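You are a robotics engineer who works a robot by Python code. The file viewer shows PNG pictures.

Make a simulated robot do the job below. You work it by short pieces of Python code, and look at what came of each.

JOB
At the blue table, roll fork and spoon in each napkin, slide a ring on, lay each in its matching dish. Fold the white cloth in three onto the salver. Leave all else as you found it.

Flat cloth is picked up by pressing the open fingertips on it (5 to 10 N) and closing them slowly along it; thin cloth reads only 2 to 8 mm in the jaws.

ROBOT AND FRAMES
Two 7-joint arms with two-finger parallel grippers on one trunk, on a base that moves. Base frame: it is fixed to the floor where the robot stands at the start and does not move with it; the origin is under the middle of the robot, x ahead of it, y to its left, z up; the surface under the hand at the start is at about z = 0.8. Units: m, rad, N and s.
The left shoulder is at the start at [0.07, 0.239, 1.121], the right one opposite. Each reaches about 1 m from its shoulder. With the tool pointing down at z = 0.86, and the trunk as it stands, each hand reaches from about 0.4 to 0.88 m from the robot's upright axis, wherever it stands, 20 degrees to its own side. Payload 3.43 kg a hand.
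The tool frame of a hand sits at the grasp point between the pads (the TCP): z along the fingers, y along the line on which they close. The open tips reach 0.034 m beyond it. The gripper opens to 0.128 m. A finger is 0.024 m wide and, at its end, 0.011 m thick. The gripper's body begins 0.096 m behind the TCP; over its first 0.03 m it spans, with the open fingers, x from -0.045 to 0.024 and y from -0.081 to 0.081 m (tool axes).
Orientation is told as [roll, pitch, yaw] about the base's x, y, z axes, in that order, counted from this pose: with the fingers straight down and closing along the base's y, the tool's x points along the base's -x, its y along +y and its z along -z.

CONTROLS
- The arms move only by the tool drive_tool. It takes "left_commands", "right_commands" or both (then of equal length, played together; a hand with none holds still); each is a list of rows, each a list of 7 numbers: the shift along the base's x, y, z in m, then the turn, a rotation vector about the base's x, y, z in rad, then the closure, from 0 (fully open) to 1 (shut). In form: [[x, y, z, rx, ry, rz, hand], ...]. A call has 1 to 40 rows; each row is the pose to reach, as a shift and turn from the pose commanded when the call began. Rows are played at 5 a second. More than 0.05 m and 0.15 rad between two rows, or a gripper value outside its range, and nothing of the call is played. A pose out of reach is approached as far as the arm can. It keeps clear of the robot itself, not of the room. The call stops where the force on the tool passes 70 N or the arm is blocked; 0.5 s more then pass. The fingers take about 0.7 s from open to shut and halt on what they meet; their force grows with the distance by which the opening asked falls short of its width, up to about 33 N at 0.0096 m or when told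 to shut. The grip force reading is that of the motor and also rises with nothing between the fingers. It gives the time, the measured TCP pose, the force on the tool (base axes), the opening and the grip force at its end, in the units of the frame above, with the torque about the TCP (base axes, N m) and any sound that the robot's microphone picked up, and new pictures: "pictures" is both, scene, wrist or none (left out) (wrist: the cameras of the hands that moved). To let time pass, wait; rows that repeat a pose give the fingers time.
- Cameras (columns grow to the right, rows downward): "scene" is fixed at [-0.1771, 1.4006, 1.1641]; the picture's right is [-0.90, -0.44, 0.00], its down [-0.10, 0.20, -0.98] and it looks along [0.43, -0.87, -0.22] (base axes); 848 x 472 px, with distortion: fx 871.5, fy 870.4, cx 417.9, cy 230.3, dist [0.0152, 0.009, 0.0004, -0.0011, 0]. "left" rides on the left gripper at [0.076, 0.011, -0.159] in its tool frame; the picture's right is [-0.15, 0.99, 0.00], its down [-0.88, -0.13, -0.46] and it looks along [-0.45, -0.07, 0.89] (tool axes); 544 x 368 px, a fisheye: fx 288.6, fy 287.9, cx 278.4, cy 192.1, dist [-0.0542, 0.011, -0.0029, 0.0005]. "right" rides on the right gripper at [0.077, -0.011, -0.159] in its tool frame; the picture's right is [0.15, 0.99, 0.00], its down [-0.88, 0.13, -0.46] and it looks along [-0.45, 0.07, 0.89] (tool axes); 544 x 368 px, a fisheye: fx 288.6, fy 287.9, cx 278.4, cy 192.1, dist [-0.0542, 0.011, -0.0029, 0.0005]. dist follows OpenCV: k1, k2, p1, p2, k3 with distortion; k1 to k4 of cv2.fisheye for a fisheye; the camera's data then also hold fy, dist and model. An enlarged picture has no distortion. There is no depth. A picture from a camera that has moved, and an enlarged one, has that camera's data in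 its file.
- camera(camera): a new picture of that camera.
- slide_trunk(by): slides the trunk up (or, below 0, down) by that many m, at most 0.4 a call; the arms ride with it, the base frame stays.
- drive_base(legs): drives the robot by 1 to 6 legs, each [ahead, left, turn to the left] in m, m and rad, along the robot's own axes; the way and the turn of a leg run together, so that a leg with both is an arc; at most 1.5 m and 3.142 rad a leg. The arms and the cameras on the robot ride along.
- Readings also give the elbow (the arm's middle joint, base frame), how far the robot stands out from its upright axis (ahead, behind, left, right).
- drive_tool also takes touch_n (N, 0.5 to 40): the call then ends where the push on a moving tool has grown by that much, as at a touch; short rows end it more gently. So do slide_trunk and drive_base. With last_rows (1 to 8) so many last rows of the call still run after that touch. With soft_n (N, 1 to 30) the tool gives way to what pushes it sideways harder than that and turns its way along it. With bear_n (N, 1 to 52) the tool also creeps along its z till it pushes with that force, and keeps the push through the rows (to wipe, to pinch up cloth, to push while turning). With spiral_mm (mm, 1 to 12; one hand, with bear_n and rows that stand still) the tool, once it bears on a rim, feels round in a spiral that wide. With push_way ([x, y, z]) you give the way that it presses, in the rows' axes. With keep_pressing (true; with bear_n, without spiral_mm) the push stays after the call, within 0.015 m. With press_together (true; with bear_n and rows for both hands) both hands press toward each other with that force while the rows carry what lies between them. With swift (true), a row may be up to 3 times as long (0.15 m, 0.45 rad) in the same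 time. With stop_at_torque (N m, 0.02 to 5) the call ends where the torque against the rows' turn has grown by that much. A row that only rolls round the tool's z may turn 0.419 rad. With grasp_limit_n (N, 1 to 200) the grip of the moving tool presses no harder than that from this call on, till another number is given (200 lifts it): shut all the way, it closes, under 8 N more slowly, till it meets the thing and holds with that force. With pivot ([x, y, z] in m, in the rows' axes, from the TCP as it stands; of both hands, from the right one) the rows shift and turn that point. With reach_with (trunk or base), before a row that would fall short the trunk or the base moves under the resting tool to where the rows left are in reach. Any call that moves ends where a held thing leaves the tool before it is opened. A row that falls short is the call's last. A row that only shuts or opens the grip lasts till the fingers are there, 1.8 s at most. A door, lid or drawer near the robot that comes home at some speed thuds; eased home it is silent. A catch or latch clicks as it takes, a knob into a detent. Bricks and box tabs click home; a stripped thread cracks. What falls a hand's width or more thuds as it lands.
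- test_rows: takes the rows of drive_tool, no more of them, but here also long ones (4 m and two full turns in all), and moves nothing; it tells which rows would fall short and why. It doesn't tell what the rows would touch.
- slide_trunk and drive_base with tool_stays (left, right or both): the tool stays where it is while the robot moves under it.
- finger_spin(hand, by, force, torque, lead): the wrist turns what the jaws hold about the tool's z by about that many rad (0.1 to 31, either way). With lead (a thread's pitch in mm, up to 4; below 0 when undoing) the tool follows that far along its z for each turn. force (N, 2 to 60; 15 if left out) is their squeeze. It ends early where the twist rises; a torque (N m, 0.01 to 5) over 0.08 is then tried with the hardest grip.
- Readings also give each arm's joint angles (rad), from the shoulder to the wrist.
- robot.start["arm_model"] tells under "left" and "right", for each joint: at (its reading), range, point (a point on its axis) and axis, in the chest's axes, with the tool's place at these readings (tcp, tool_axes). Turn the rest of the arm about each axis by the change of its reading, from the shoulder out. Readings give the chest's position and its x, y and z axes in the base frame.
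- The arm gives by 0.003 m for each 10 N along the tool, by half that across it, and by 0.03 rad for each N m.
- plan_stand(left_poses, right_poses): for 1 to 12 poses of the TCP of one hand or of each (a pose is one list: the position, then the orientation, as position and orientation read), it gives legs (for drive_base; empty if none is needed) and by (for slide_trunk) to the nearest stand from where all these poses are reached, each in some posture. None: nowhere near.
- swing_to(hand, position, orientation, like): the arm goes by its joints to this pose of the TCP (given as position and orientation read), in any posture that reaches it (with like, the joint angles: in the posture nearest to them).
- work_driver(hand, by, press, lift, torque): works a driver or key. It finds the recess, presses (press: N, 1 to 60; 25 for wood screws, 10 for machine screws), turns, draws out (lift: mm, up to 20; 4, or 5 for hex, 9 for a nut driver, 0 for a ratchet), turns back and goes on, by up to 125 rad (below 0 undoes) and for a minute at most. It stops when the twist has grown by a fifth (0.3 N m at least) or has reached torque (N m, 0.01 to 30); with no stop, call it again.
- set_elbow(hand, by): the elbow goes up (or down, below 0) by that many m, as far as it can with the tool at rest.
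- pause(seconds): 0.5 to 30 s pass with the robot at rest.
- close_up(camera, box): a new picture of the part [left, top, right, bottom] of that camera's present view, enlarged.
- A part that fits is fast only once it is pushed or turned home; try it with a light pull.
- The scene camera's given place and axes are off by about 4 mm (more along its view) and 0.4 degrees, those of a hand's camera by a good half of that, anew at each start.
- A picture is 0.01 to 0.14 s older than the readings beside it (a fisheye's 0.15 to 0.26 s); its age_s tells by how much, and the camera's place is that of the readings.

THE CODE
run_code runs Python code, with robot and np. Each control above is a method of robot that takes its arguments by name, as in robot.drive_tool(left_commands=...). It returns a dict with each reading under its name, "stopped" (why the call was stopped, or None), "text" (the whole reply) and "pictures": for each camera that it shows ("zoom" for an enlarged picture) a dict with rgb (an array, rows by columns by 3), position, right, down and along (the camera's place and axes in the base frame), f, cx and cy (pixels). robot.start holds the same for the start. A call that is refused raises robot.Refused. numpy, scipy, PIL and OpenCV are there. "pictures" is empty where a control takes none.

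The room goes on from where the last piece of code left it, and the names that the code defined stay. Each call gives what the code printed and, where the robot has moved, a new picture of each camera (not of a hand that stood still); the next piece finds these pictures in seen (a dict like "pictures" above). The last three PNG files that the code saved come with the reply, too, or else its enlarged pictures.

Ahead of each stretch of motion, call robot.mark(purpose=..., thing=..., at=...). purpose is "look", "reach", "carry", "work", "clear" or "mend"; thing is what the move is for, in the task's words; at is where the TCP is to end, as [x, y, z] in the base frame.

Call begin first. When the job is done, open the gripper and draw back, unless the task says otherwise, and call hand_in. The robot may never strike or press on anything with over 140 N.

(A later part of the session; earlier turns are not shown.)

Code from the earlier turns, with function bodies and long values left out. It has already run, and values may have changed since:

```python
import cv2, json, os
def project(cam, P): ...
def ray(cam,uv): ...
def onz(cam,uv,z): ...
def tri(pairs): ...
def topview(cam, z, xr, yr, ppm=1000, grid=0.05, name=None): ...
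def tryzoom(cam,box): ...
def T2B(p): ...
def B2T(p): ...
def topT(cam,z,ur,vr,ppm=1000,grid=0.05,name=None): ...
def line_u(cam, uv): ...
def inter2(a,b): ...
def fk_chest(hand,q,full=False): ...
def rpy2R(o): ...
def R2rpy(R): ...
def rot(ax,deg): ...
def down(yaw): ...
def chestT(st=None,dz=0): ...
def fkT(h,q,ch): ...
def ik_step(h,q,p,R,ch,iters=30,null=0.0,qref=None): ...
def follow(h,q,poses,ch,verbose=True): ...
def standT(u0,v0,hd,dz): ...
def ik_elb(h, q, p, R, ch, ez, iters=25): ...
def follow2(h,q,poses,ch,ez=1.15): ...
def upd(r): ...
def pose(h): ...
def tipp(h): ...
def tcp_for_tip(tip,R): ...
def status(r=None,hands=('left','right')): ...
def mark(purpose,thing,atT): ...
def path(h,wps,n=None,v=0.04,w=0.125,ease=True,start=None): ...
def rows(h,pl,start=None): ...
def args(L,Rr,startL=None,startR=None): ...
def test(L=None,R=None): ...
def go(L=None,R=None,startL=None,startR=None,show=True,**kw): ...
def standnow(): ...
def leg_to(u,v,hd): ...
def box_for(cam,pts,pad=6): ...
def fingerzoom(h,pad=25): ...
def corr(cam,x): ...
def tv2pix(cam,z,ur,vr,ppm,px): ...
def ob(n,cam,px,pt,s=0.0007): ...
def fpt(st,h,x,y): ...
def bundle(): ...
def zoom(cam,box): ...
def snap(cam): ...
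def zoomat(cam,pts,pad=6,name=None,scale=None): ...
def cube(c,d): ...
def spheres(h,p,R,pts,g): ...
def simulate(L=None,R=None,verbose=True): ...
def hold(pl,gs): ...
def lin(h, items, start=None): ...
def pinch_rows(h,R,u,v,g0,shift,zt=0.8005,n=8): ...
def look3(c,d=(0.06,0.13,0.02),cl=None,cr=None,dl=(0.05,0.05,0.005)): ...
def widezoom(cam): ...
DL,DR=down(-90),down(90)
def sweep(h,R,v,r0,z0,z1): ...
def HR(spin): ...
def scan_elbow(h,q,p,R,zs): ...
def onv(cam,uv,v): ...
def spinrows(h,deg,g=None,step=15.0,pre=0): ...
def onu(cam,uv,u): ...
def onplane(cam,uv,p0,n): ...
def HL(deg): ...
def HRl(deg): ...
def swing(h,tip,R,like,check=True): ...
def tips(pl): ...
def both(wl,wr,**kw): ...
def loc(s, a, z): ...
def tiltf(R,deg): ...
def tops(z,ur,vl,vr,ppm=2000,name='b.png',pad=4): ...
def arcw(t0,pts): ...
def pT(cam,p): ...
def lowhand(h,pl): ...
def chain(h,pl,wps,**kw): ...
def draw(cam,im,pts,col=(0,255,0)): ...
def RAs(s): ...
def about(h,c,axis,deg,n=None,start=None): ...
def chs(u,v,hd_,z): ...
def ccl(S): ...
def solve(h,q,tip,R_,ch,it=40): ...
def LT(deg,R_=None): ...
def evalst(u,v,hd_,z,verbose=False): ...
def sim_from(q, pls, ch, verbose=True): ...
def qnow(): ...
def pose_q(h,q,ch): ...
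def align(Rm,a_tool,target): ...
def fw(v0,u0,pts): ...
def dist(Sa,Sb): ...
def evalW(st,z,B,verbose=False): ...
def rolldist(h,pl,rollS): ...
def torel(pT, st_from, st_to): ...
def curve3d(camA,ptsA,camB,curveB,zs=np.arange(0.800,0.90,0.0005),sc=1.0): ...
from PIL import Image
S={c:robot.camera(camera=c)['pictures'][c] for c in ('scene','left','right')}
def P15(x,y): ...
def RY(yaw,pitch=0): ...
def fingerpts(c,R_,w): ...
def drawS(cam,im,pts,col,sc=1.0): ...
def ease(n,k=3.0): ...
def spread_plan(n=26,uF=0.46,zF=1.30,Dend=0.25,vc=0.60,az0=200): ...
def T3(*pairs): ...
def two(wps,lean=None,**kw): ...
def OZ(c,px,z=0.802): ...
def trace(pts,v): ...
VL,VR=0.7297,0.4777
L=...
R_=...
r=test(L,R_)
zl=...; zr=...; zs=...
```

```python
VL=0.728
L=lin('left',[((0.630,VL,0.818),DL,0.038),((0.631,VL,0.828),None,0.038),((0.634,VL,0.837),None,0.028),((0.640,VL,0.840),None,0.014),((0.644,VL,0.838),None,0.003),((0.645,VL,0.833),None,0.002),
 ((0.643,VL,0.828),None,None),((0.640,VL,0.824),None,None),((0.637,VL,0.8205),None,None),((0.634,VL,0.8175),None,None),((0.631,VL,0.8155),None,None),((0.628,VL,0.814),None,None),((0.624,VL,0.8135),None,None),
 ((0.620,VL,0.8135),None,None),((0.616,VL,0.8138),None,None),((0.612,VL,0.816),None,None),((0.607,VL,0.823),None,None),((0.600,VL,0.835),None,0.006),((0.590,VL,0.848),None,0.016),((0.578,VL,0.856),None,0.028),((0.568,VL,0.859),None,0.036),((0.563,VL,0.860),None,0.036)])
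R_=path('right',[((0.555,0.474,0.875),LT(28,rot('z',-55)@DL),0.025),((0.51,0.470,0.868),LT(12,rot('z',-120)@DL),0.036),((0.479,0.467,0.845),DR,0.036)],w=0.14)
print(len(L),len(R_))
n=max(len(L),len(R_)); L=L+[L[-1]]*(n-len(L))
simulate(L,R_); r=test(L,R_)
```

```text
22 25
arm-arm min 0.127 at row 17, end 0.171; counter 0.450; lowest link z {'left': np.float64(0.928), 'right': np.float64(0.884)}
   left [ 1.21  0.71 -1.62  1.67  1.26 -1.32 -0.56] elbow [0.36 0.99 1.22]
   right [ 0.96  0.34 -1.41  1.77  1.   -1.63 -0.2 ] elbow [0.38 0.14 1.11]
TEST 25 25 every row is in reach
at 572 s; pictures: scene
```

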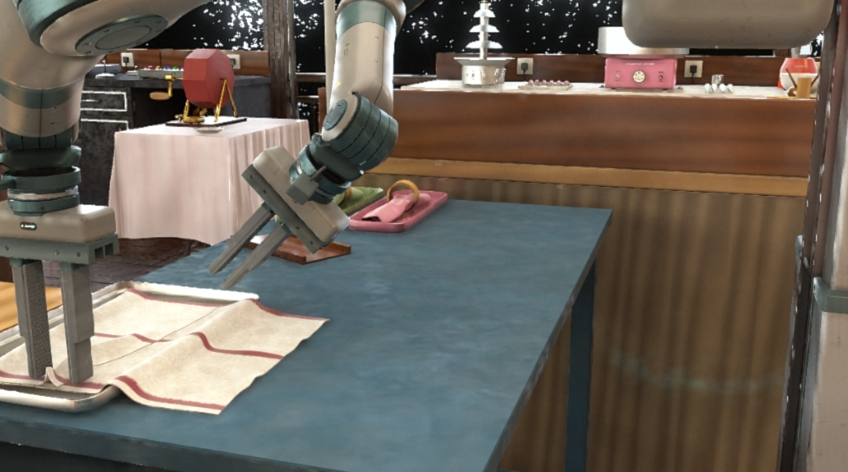

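```python
mark('work','white cloth',L[14][0]); go(L,R_)
zs=zoom('scene',[0,260,240,420]); Image.fromarray(cv2.resize(zs['rgb'],None,fx=1.5,fy=1.5,interpolation=cv2.INTER_CUBIC)).save('a.png')
zl=zoom('left',[130,90,450,280]); zr=zoom('right',[170,80,400,260])
Image.fromarray(np.hstack([zl['rgb'],zr['rgb']])).save('c.png')
```

```text
t 577.0 stopped: None {}
  left tip [0.563  0.7282 0.8601] z [ 0.002  0.002 -1.   ] y [1.    0.001 0.002] w 0.0363 gf 0.0 F [ 0.54  0.93 -0.6 ] M [-0.141  0.071 -0.01 ]
       q [1.218, 0.709, -1.634, 1.684, 1.257, -1.318, -0.543] elbow [0.364 0.987 1.227]
  right tip [0.4783 0.4672 0.8449] z [-0.004 -0.005 -1.   ] y [-1.     0.007  0.004] w 0.0348 gf 0.0 F [ 0.64  0.21 -0.2 ] M [-0.042  0.127  0.03 ]
       q [0.799, 0.295, -1.189, 1.777, 0.86, -1.792, -0.311] elbow [0.347 0.159 1.066]
at 577 s; pictures: scene, right, left, a.png, c.png
```

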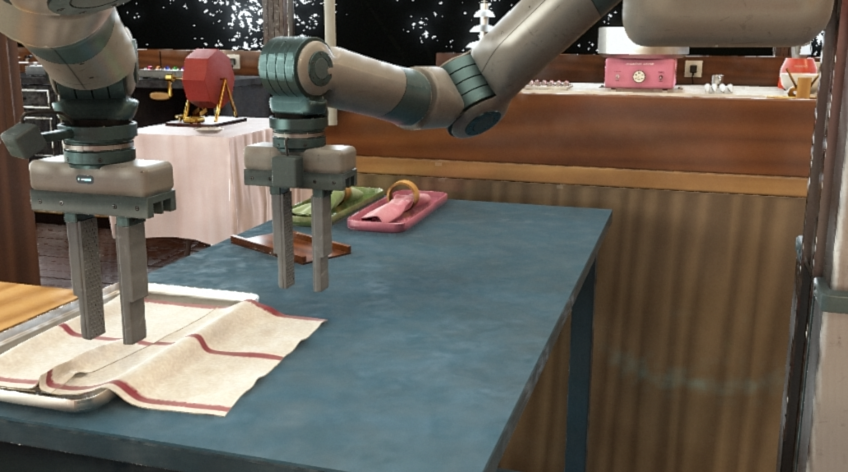

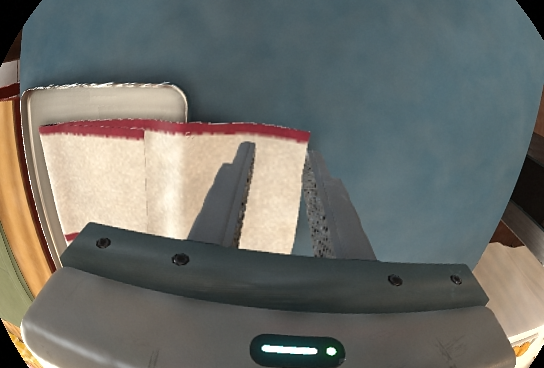

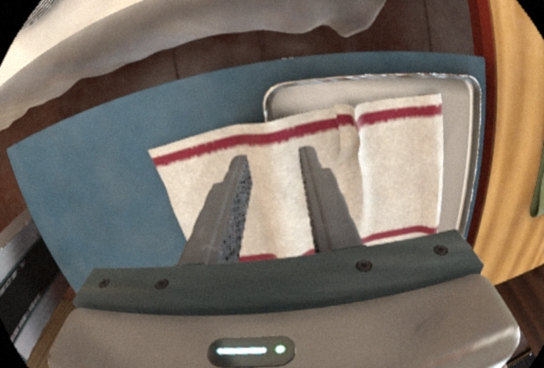

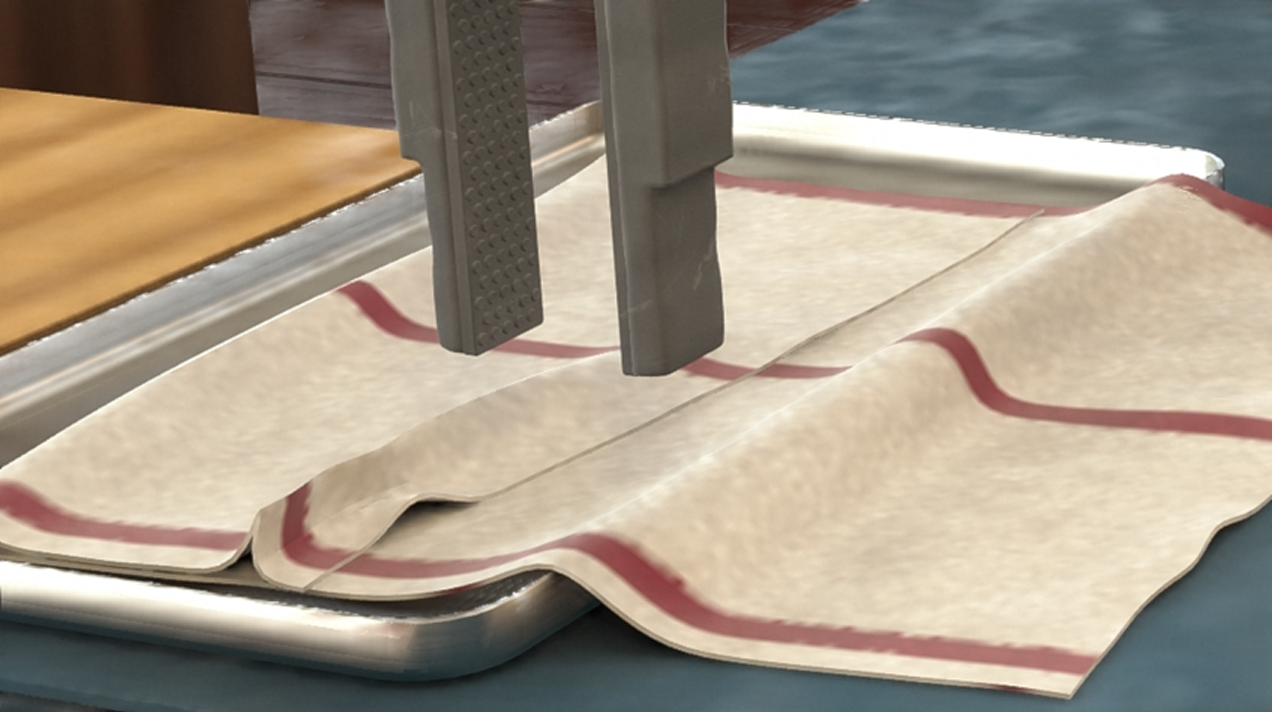

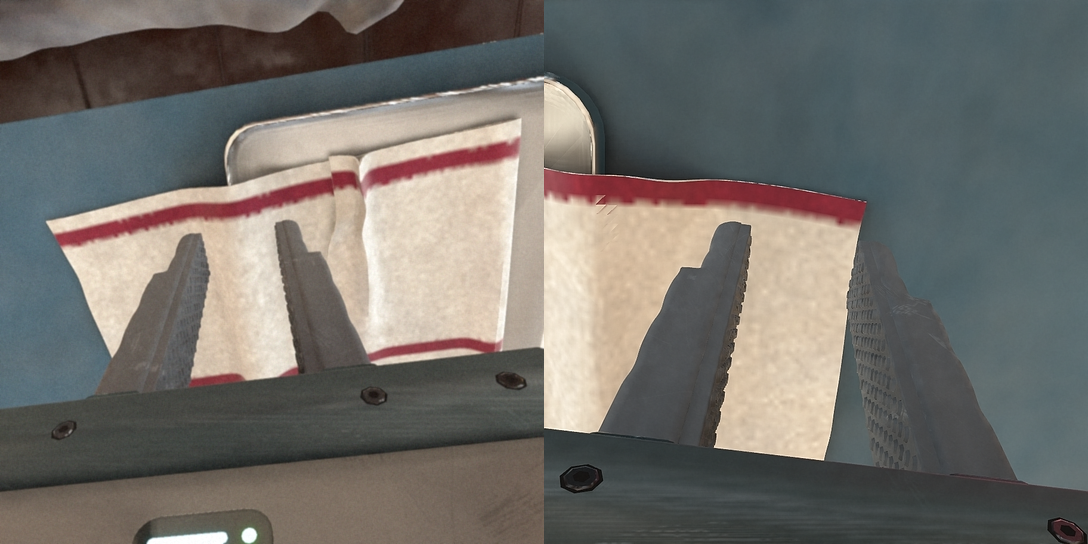

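```python
SL=snap('left'); SR=snap('right')
print('C3',OZ(zs,P15(1070,696)),OZ(zl,(46,220)),'C4',OZ(zr,(866-544,201)))
print('crest',B2T(tri([(zs,P15(260,511)),(zl,(361,163))])[0]).round(4))
print('flap corner',B2T(tri([(zs,P15(305,590)),(zl,(329,157))])[0]).round(4))
print('flap edge',[OZ(zs,P15(*p),0.809) for p in ((305,590),(480,499),(640,428),(757,372),(900,295),(1045,211))])
print('far fold',OZ(zl,(521,119),0.816),OZ(zl,(500,346),0.818))
P=trace([(0,543),(100,560),(210,569),(240,555),(252,525),(260,511),(253,545),(262,575),(305,590)],0.754)
a=topT(SL,0.808,(0.42,0.80),(0.40,0.80),ppm=2000); b=topT(SR,0.808,(0.42,0.80),(0.40,0.80),ppm=2000)
print(type(a)); 
Image.fromarray(np.hstack([np.array(a),np.array(b)])).save('b.png')
zs3=zoom('scene',[10,350,130,410]); Image.fromarray(zs3['rgb']).save('a.png')
```

```text
C3 [0.4358 0.7407 0.802 ] [0.4368 0.744  0.802 ] C4 [0.4542 0.4528 0.802 ]
crest [0.6327 0.7538 0.8234]
flap corner [0.6185 0.7572 0.8079]
flap edge [array([0.6158, 0.7584, 0.809 ]), array([0.6132, 0.7023, 0.809 ]), array([0.6054, 0.6518, 0.809 ]), array([0.6009, 0.609 , 0.809 ]), array([0.5988, 0.5458, 0.809 ]), array([0.5991, 0.4689, 0.809 ])]
far fold [0.7233 0.7643 0.816 ] [0.7309 0.6122 0.818 ]
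[[0.7039, 0.8067], [0.6758, 0.8063], [0.6453, 0.8082], [0.6366, 0.8127], [0.6325, 0.8204], [0.6299, 0.8241], [0.6328, 0.8156], [0.6311, 0.8087], [0.6198, 0.8066]] len 0.1092
<class 'numpy.ndarray'>
at 577 s; pictures: b.png, a.png
```

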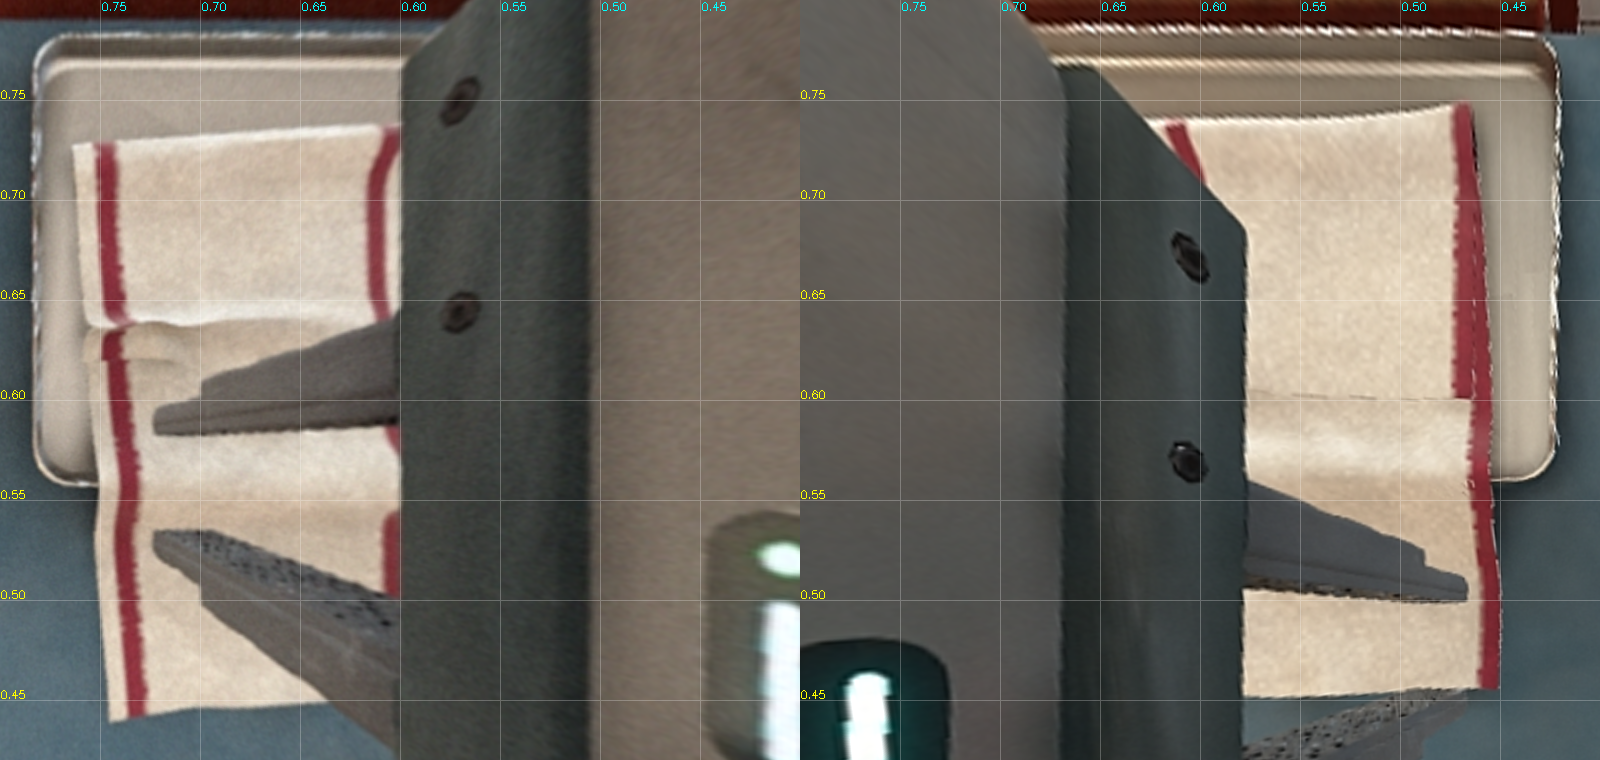

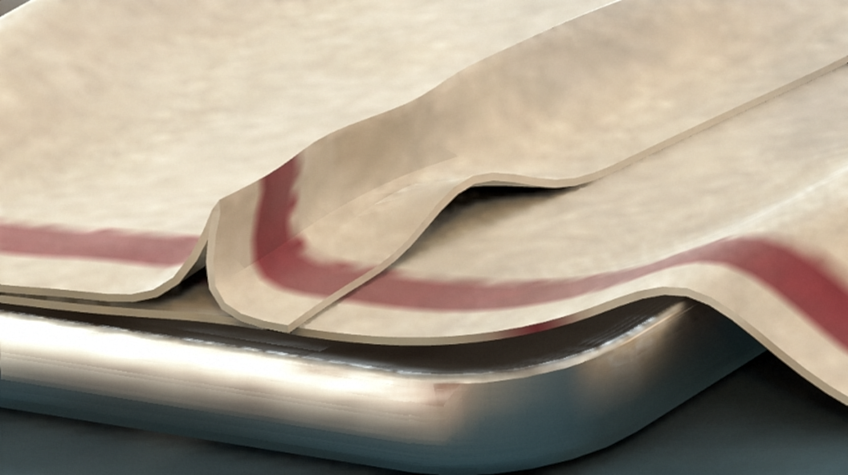

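```python
VL=0.733
L=path('left',[((0.615,VL,0.852),DL,0.020,2.5),((0.636,VL,0.835),DL,0.018,2.5),((0.636,VL,0.811),DL,0.018,3)])
r=test(L,None)
if 'every row' in r['text']:
    mark('work','white cloth',L[-1][0]); go(L,None)
    zs3=zoom('scene',[10,340,130,410]); Image.fromarray(zs3['rgb']).save('a.png')
    zl=zoom('left',[200,90,360,230]); Image.fromarray(zl['rgb']).save('b.png')
```

```text
TEST 10 0 every row is in reach
t 579.6 stopped: None {}
  left tip [0.6363 0.7326 0.8105] z [-0.005 -0.002 -1.   ] y [ 1.     0.001 -0.005] w 0.0181 gf 0.0 F [-0.2   0.03 -0.6 ] M [ 0.014 -0.042  0.   ]
       q [1.182, 0.565, -1.625, 1.304, 1.314, -1.237, -0.777] elbow [0.39  0.934 1.202]
at 580 s; pictures: scene, left, a.png, b.png
```

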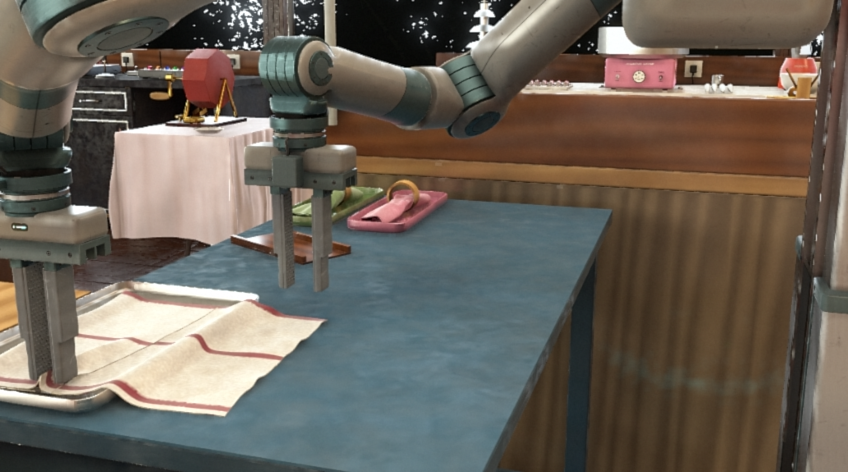

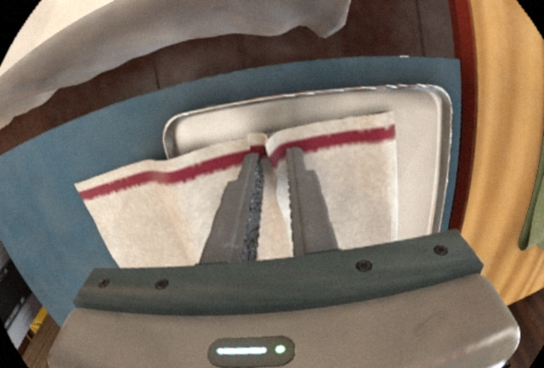

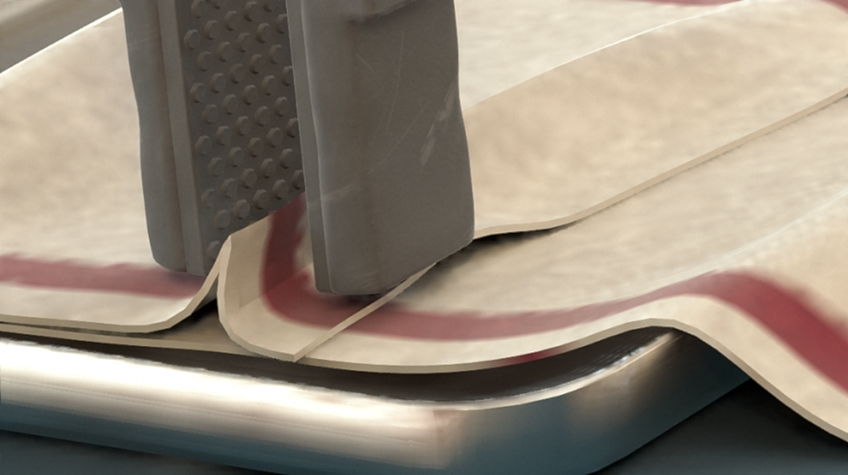

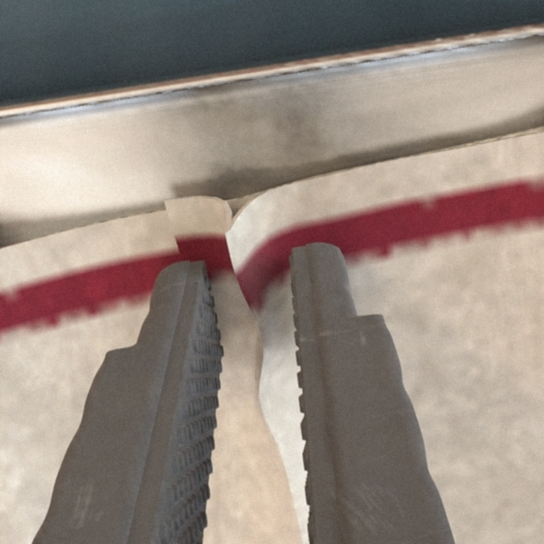

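```python
t=tipp('left'); z0=0.809
it=[((0.636,VL,z0),DL,0.018)]+[(None,None,None)]*5
for i in range(1,8):
    f=i/7; it.append(((0.636-0.006*f,VL,z0),None,0.018+0.025*f))
it+=[(None,None,None)]
L=lin('left',it)
mark('work','white cloth',L[-1][0]); go(L,None,bear_n=6)
zs3=zoom('scene',[10,340,130,410]); Image.fromarray(zs3['rgb']).save('a.png')
zl=zoom('left',[200,90,360,230]); Image.fromarray(zl['rgb']).save('b.png')
```

```text
t 583.1 stopped: None {}
  left tip [0.6311 0.7326 0.8073] z [ 0.009  0.004 -1.   ] y [ 1.    -0.003  0.009] w 0.0422 gf 0.1 F [0.63 1.53 6.1 ] M [-0.095 -0.097 -0.01 ]
       q [1.173, 0.576, -1.627, 1.333, 1.286, -1.229, -0.754] elbow [0.386 0.939 1.2  ]
at 583 s; pictures: scene, left, a.png, b.png
```

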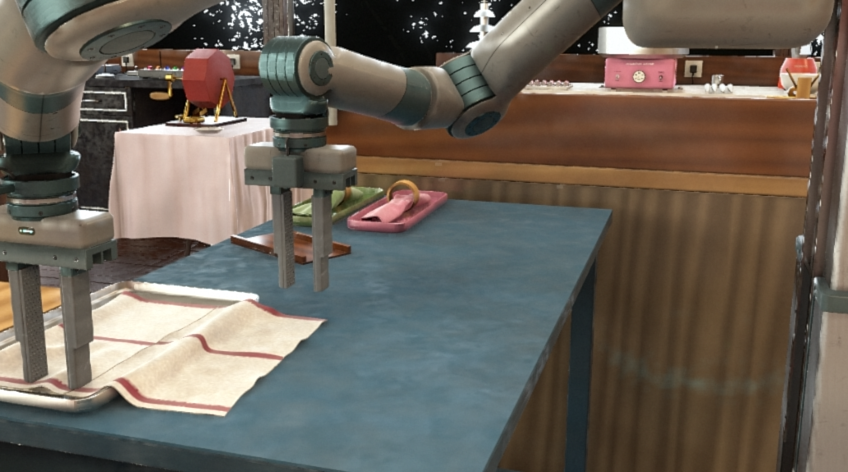

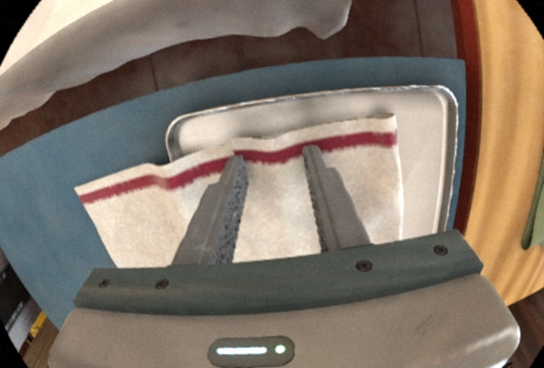

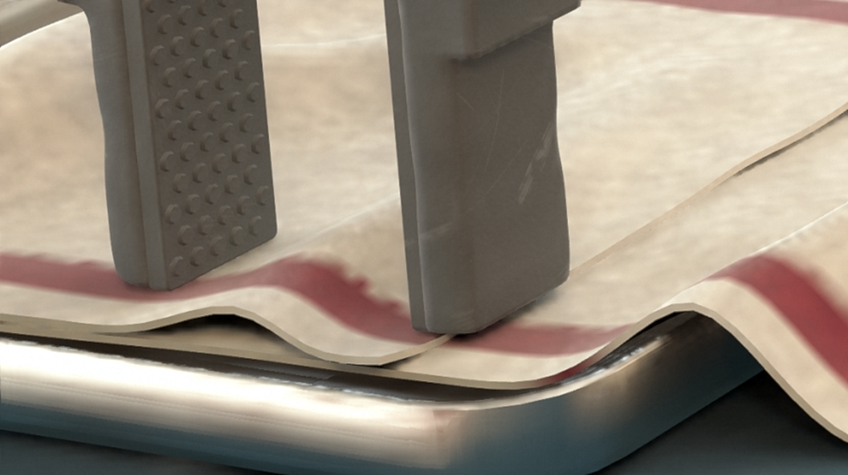

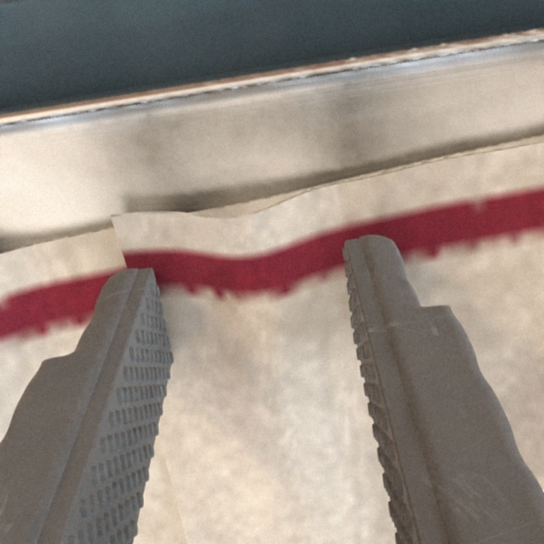

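```python
p,Rm=pose('left'); st=(p+np.array([0,0,-0.0015]),Rm)
L=path('left',[((0.631,0.7326,0.822),DL,0.042,2),((0.59,0.732,0.852),DL,0.036,2),((0.50,0.728,0.855),DL,0.035,2.5),((0.459,0.726,0.843),DL,0.035,2)],start=st)
r=test(L,None)
if 'every row' in r['text']:
    mark('reach','white cloth',L[-1][0]); go(L,None,startL=st)
ch2=chs(-0.031,0.496,0,1.19); Q3=dict(qnow())
for (u,z,le) in ((0.46,0.802,0),(0.52,0.90,0),(0.60,0.95,0),(0.68,0.9,0),(0.73,0.81,0),(0.76,0.82,0)):
    out=[]
    for h,v,Rb in (('left',0.735,DL),('right',0.48,DR)):
        q,e,s,pts=solve(h,Q3[h],(u,v,z),LT(le,Rb),ch2); Q3[h]=q; out.append((np.round(q,2).tolist(),float(round(e,3)),pts[3].round(2).tolist()))
    print('  ',u,z,le,out)
```

```text
TEST 10 0 every row is in reach
t 586.2 stopped: None {}
  left tip [0.4583 0.7266 0.8405] z [-0.002 -0.007 -1.   ] y [ 1.    -0.003 -0.002] w 0.0352 gf 0.1 F [-0.37  0.26 -0.2 ] M [-0.02  -0.068  0.   ]
       q [1.126, 0.82, -1.667, 1.99, 1.11, -1.316, -0.328] elbow [0.323 1.024 1.209]
   0.46 0.802 0 [([1.31, 0.89, -1.6, 2.14, 1.31, -1.46, -0.3], 0.0, [0.33, 1.04, 1.12]), ([1.07, 0.31, -1.31, 1.95, 1.16, -1.83, -0.04], 0.0, [0.42, 0.15, 1.0])]
   0.52 0.9 0 [([1.51, 0.84, -1.55, 1.99, 1.53, -1.56, -0.42], 0.0, [0.35, 1.03, 1.17]), ([1.33, 0.3, -1.32, 1.82, 1.39, -1.8, -0.11], 0.0, [0.45, 0.16, 1.1])]
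   0.6 0.95 0 [([1.61, 0.73, -1.56, 1.71, 1.61, -1.6, -0.6], 0.0, [0.38, 0.99, 1.21]), ([1.47, 0.26, -1.35, 1.53, 1.47, -1.77, -0.32], 0.0, [0.47, 0.18, 1.16])]
   0.68 0.9 0 [([1.53, 0.6, -1.57, 1.37, 1.55, -1.55, -0.8], 0.0, [0.42, 0.95, 1.18]), ([1.42, 0.16, -1.35, 1.17, 1.36, -1.7, -0.58], 0.0, [0.47, 0.22, 1.13])]
   0.73 0.81 0 [([1.4, 0.46, -1.57, 1.06, 1.48, -1.44, -0.97], 0.0, [0.44, 0.9, 1.13]), ([1.32, 0.03, -1.32, 0.8, 1.22, -1.57, -0.83], 0.0, [0.46, 0.27, 1.09])]
   0.76 0.82 0 [([1.42, 0.38, -1.56, 0.86, 1.5, -1.45, -1.09], 0.0, [0.45, 0.86, 1.13]), ([1.37, -0.09, -1.31, 0.5, 1.23, -1.53, -1.0], 0.0, [0.46, 0.32, 1.11])]
at 586 s; pictures: scene, left
```

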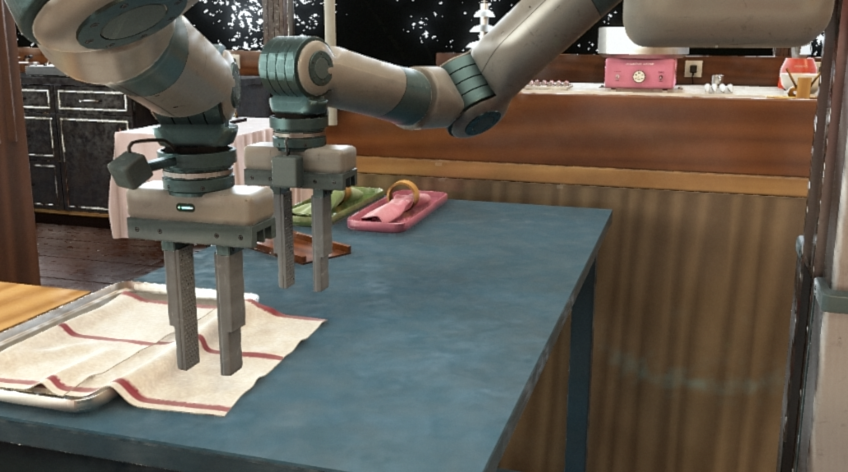

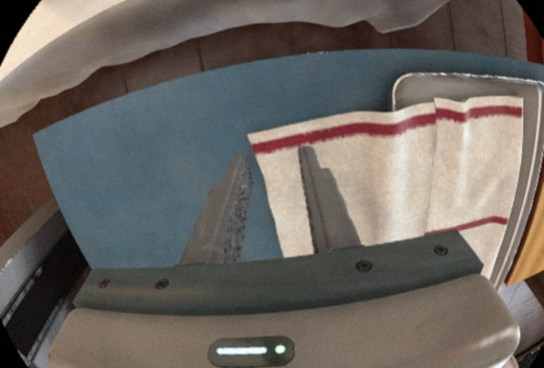

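```python
c=S['right']
for zt in (0.68,0.74,0.80):
    b=B2T(onz(c,(50,168),zt)[0]); D_=B2T(ray(c,(53,98))[0]); p=B2T(c['position']); k=np.linalg.norm((b-p)[:2])/np.linalg.norm(D_[:2])
    print(zt,'box foot',b.round(2),'top',(p+D_*k).round(2),'plates',B2T(onz(c,(126,155),zt+0.07)[0]).round(2),B2T(onz(c,(222,143),zt+0.07)[0]).round(2))
zs=zoom('scene',[0,260,340,430]); Image.fromarray(cv2.resize(zs['rgb'],None,fx=1.5,fy=1.5,interpolation=cv2.INTER_CUBIC)).save('a.png')
SL=snap('left'); SR=snap('right')
a=topT(SL,0.806,(0.42,0.80),(0.40,0.80),ppm=2000); b=topT(SR,0.806,(0.42,0.80),(0.40,0.80),ppm=2000)
Image.fromarray(np.hstack([np.array(a),np.array(b)])).save('b.png')
```

```text
0.68 box foot [-0.01  1.43  0.68] top [0.03 1.44 0.94] plates [0.3  1.26 0.75] [0.65 1.27 0.75]
0.74 box foot [0.02 1.28 0.74] top [0.06 1.28 0.96] plates [0.28 1.1  0.81] [0.57 1.11 0.81]
0.8 box foot [0.06 1.12 0.8 ] top [0.09 1.12 0.98] plates [0.27 0.94 0.87] [0.49 0.95 0.87]
at 586 s; pictures: a.png, b.png
```

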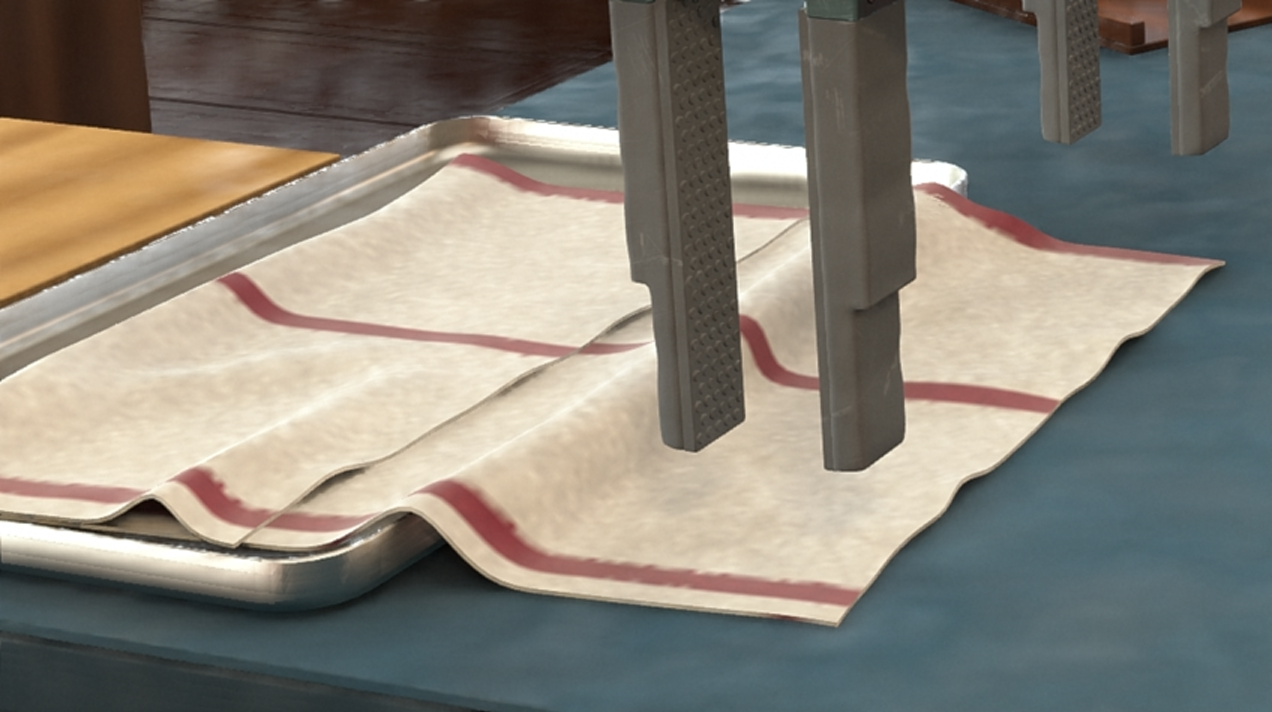

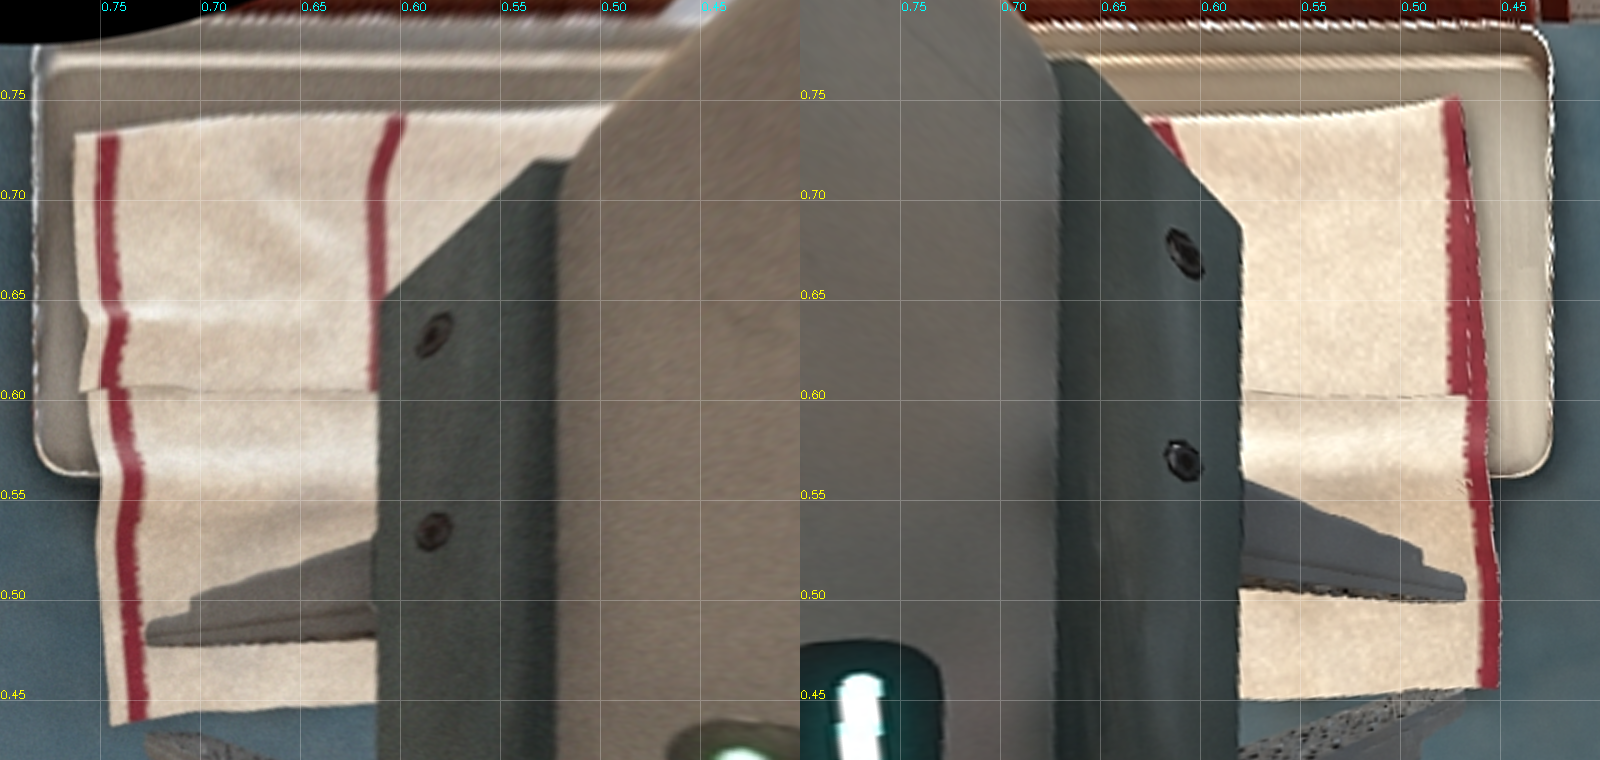

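```python
mark('reach','white cloth',pose('right')[0])
r=upd(robot.slide_trunk(by=-0.19,tool_stays='both')); status(r); print(chestT()[1], r['text'][-300:])
zs=zoom('scene',[0,270,170,366]); Image.fromarray(zs['rgb']).save('a.png')
zl=zoom('left',[440,70,544,270]); zr=zoom('right',[20,100,130,250])
Image.fromarray(np.hstack([zl['rgb'],zr['rgb']])).save('b.png')
```

```text
t 589.5 stopped: None {}
  left tip [0.4581 0.7264 0.8417] z [-0.    -0.007 -1.   ] y [ 1.    -0.004  0.   ] w 0.0352 gf 0.0 F [ 0.   0.  -0.3] M [ 0.03  -0.004  0.   ]
       q [1.429, 0.883, -1.527, 2.189, 1.457, -1.562, -0.271] elbow [0.334 1.044 1.119]
  right tip [0.4783 0.4672 0.8459] z [-0.004 -0.005 -1.   ] y [-1.     0.006  0.004] w 0.0348 gf 0.0 F [0.04 0.3  0.2 ] M [-0.066  0.03   0.04 ]
       q [1.107, 0.284, -1.108, 1.958, 1.243, -2.016, -0.073] elbow [0.42  0.162 0.984]
[-0.0266  0.4953  1.1588] 0.073]
right_elbow: [0.392, 0.221, 0.984]
trunk travel left (down, up): [-0.639, 0.301]
robot x, y, heading: [-0.1026, 0.4863, 0.146]
stands out: [0.58, 0.3, 0.62, 0.4]
chest position: [-0.0981, 0.4862, 1.1588]
chest axes: [[0.9896, 0.1438, -0.0041], [-0.1438, 0.9896, -0.0011], [0.004, 0.0016, 1.0]]
at 590 s; pictures: scene, a.png, b.png
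```

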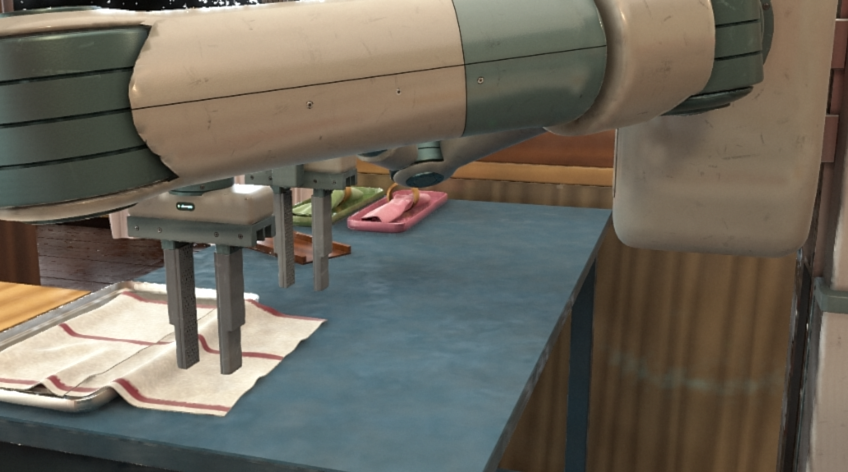

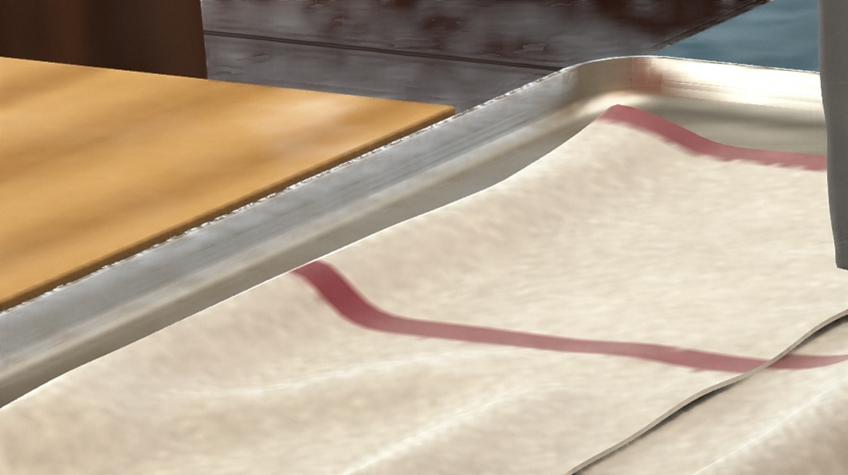

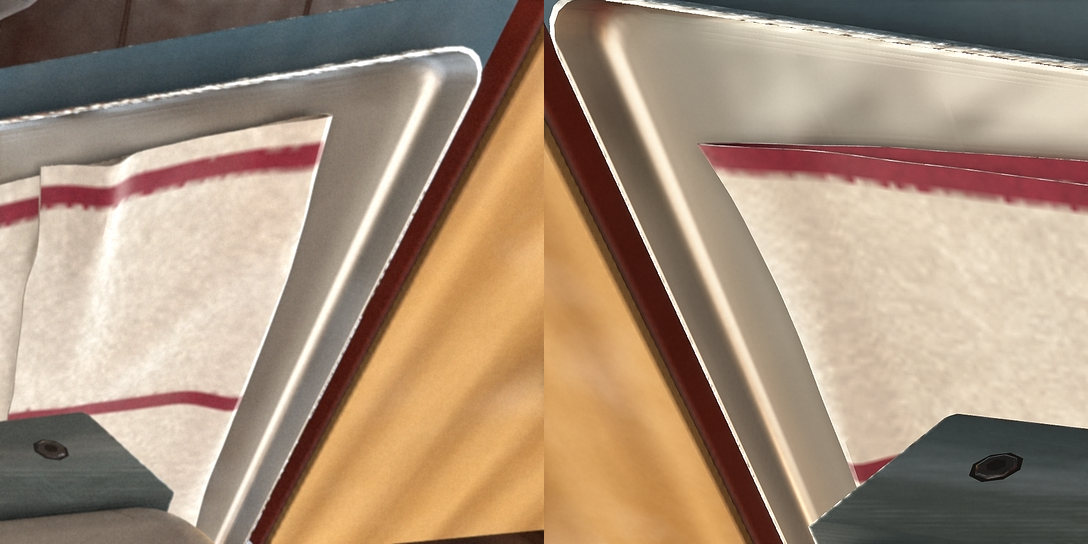

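```python
p,res=tri([(zs,(615,104)),(zr,(699-544,144))]); cR=B2T(p); print('R crest',cR.round(4),res)
p,res=tri([(zs,(306,265)),(zl,(238,403)),(zr,(853-544,472))]); print('mid',B2T(p).round(4),res)
for z in (0.812,0.816,0.82): print('L',OZ(zl,(331,116),z),OZ(zl,(318,190),z),'R',OZ(zr,(745-544,220),z))
wl=[((0.53,0.735,0.862),DL,0.032),((0.66,0.742,0.862),DL,0.030),((0.718,0.744,0.845),DL,0.030)]
wr=[((0.55,0.475,0.865),DR,0.032),((0.675,0.486,0.865),DR,0.030),((0.733,0.490,0.845),DR,0.030)]
L,R_=both(wl,wr,v=0.035); simulate(L,R_); r=test(L,R_)
```

```text
R crest [0.7408 0.4678 0.8169] [0.00015445113916104597, 0.0001544511391611111]
mid [0.7271 0.61   0.8183] [0.0020818752346385976, 0.002291389425211463, 0.00065411103629467]
L [0.724  0.7635 0.812 ] [0.7314 0.7307 0.812 ] R [0.74   0.4963 0.812 ]
L [0.7195 0.7642 0.816 ] [0.7267 0.732  0.816 ] R [0.7356 0.4945 0.816 ]
L [0.715  0.7649 0.82  ] [0.7221 0.7333 0.82  ] R [0.7312 0.4927 0.82  ]
arm-arm min 0.154 at row 9, end 0.154; counter 0.462; lowest link z {'left': np.float64(0.959), 'right': np.float64(0.941)}
   left [ 1.5   0.52 -1.56  1.15  1.52 -1.52 -0.94] elbow [0.43 0.92 1.13]
   right [ 1.4  -0.01 -1.25  0.77  1.21 -1.67 -0.84] elbow [0.46 0.29 1.09]
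TEST 10 10 every row is in reach
at 590 s; pictures: scene
```

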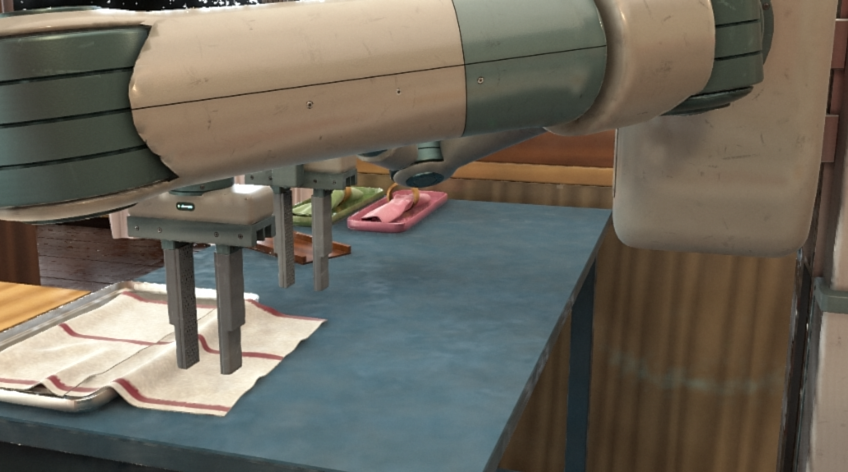

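```python
zl0,zr0=zl,zr
mark('reach','white cloth',R_[-1][0]); go(L,R_)
zs=zoom('scene',[0,240,200,400]); Image.fromarray(cv2.resize(zs['rgb'],None,fx=1.5,fy=1.5,interpolation=cv2.INTER_CUBIC)).save('a.png')
zl=zoom('left',[200,80,360,240]); zr=zoom('right',[200,80,360,240])
Image.fromarray(np.hstack([zl['rgb'],zr['rgb']])).save('b.png')
```

```text
t 592.0 stopped: None {}
  left tip [0.7181 0.7439 0.8442] z [-0.01  -0.003 -1.   ] y [ 1.     0.003 -0.01 ] w 0.0292 gf 0.1 F [-0.21  0.64 -0.2 ] M [-0.099 -0.056  0.   ]
       q [1.487, 0.522, -1.513, 1.162, 1.503, -1.559, -0.927] elbow [0.426 0.918 1.126]
  right tip [0.7336 0.4896 0.8446] z [-0.005  0.004 -1.   ] y [-1.    -0.003  0.005] w 0.0289 gf 0.1 F [0.09 0.59 0.1 ] M [-0.095  0.044  0.02 ]
       q [1.449, 0.023, -1.384, 0.81, 1.36, -1.614, -0.805] elbow [0.465 0.277 1.11 ]
at 592 s; pictures: scene, right, left, a.png, b.png
```

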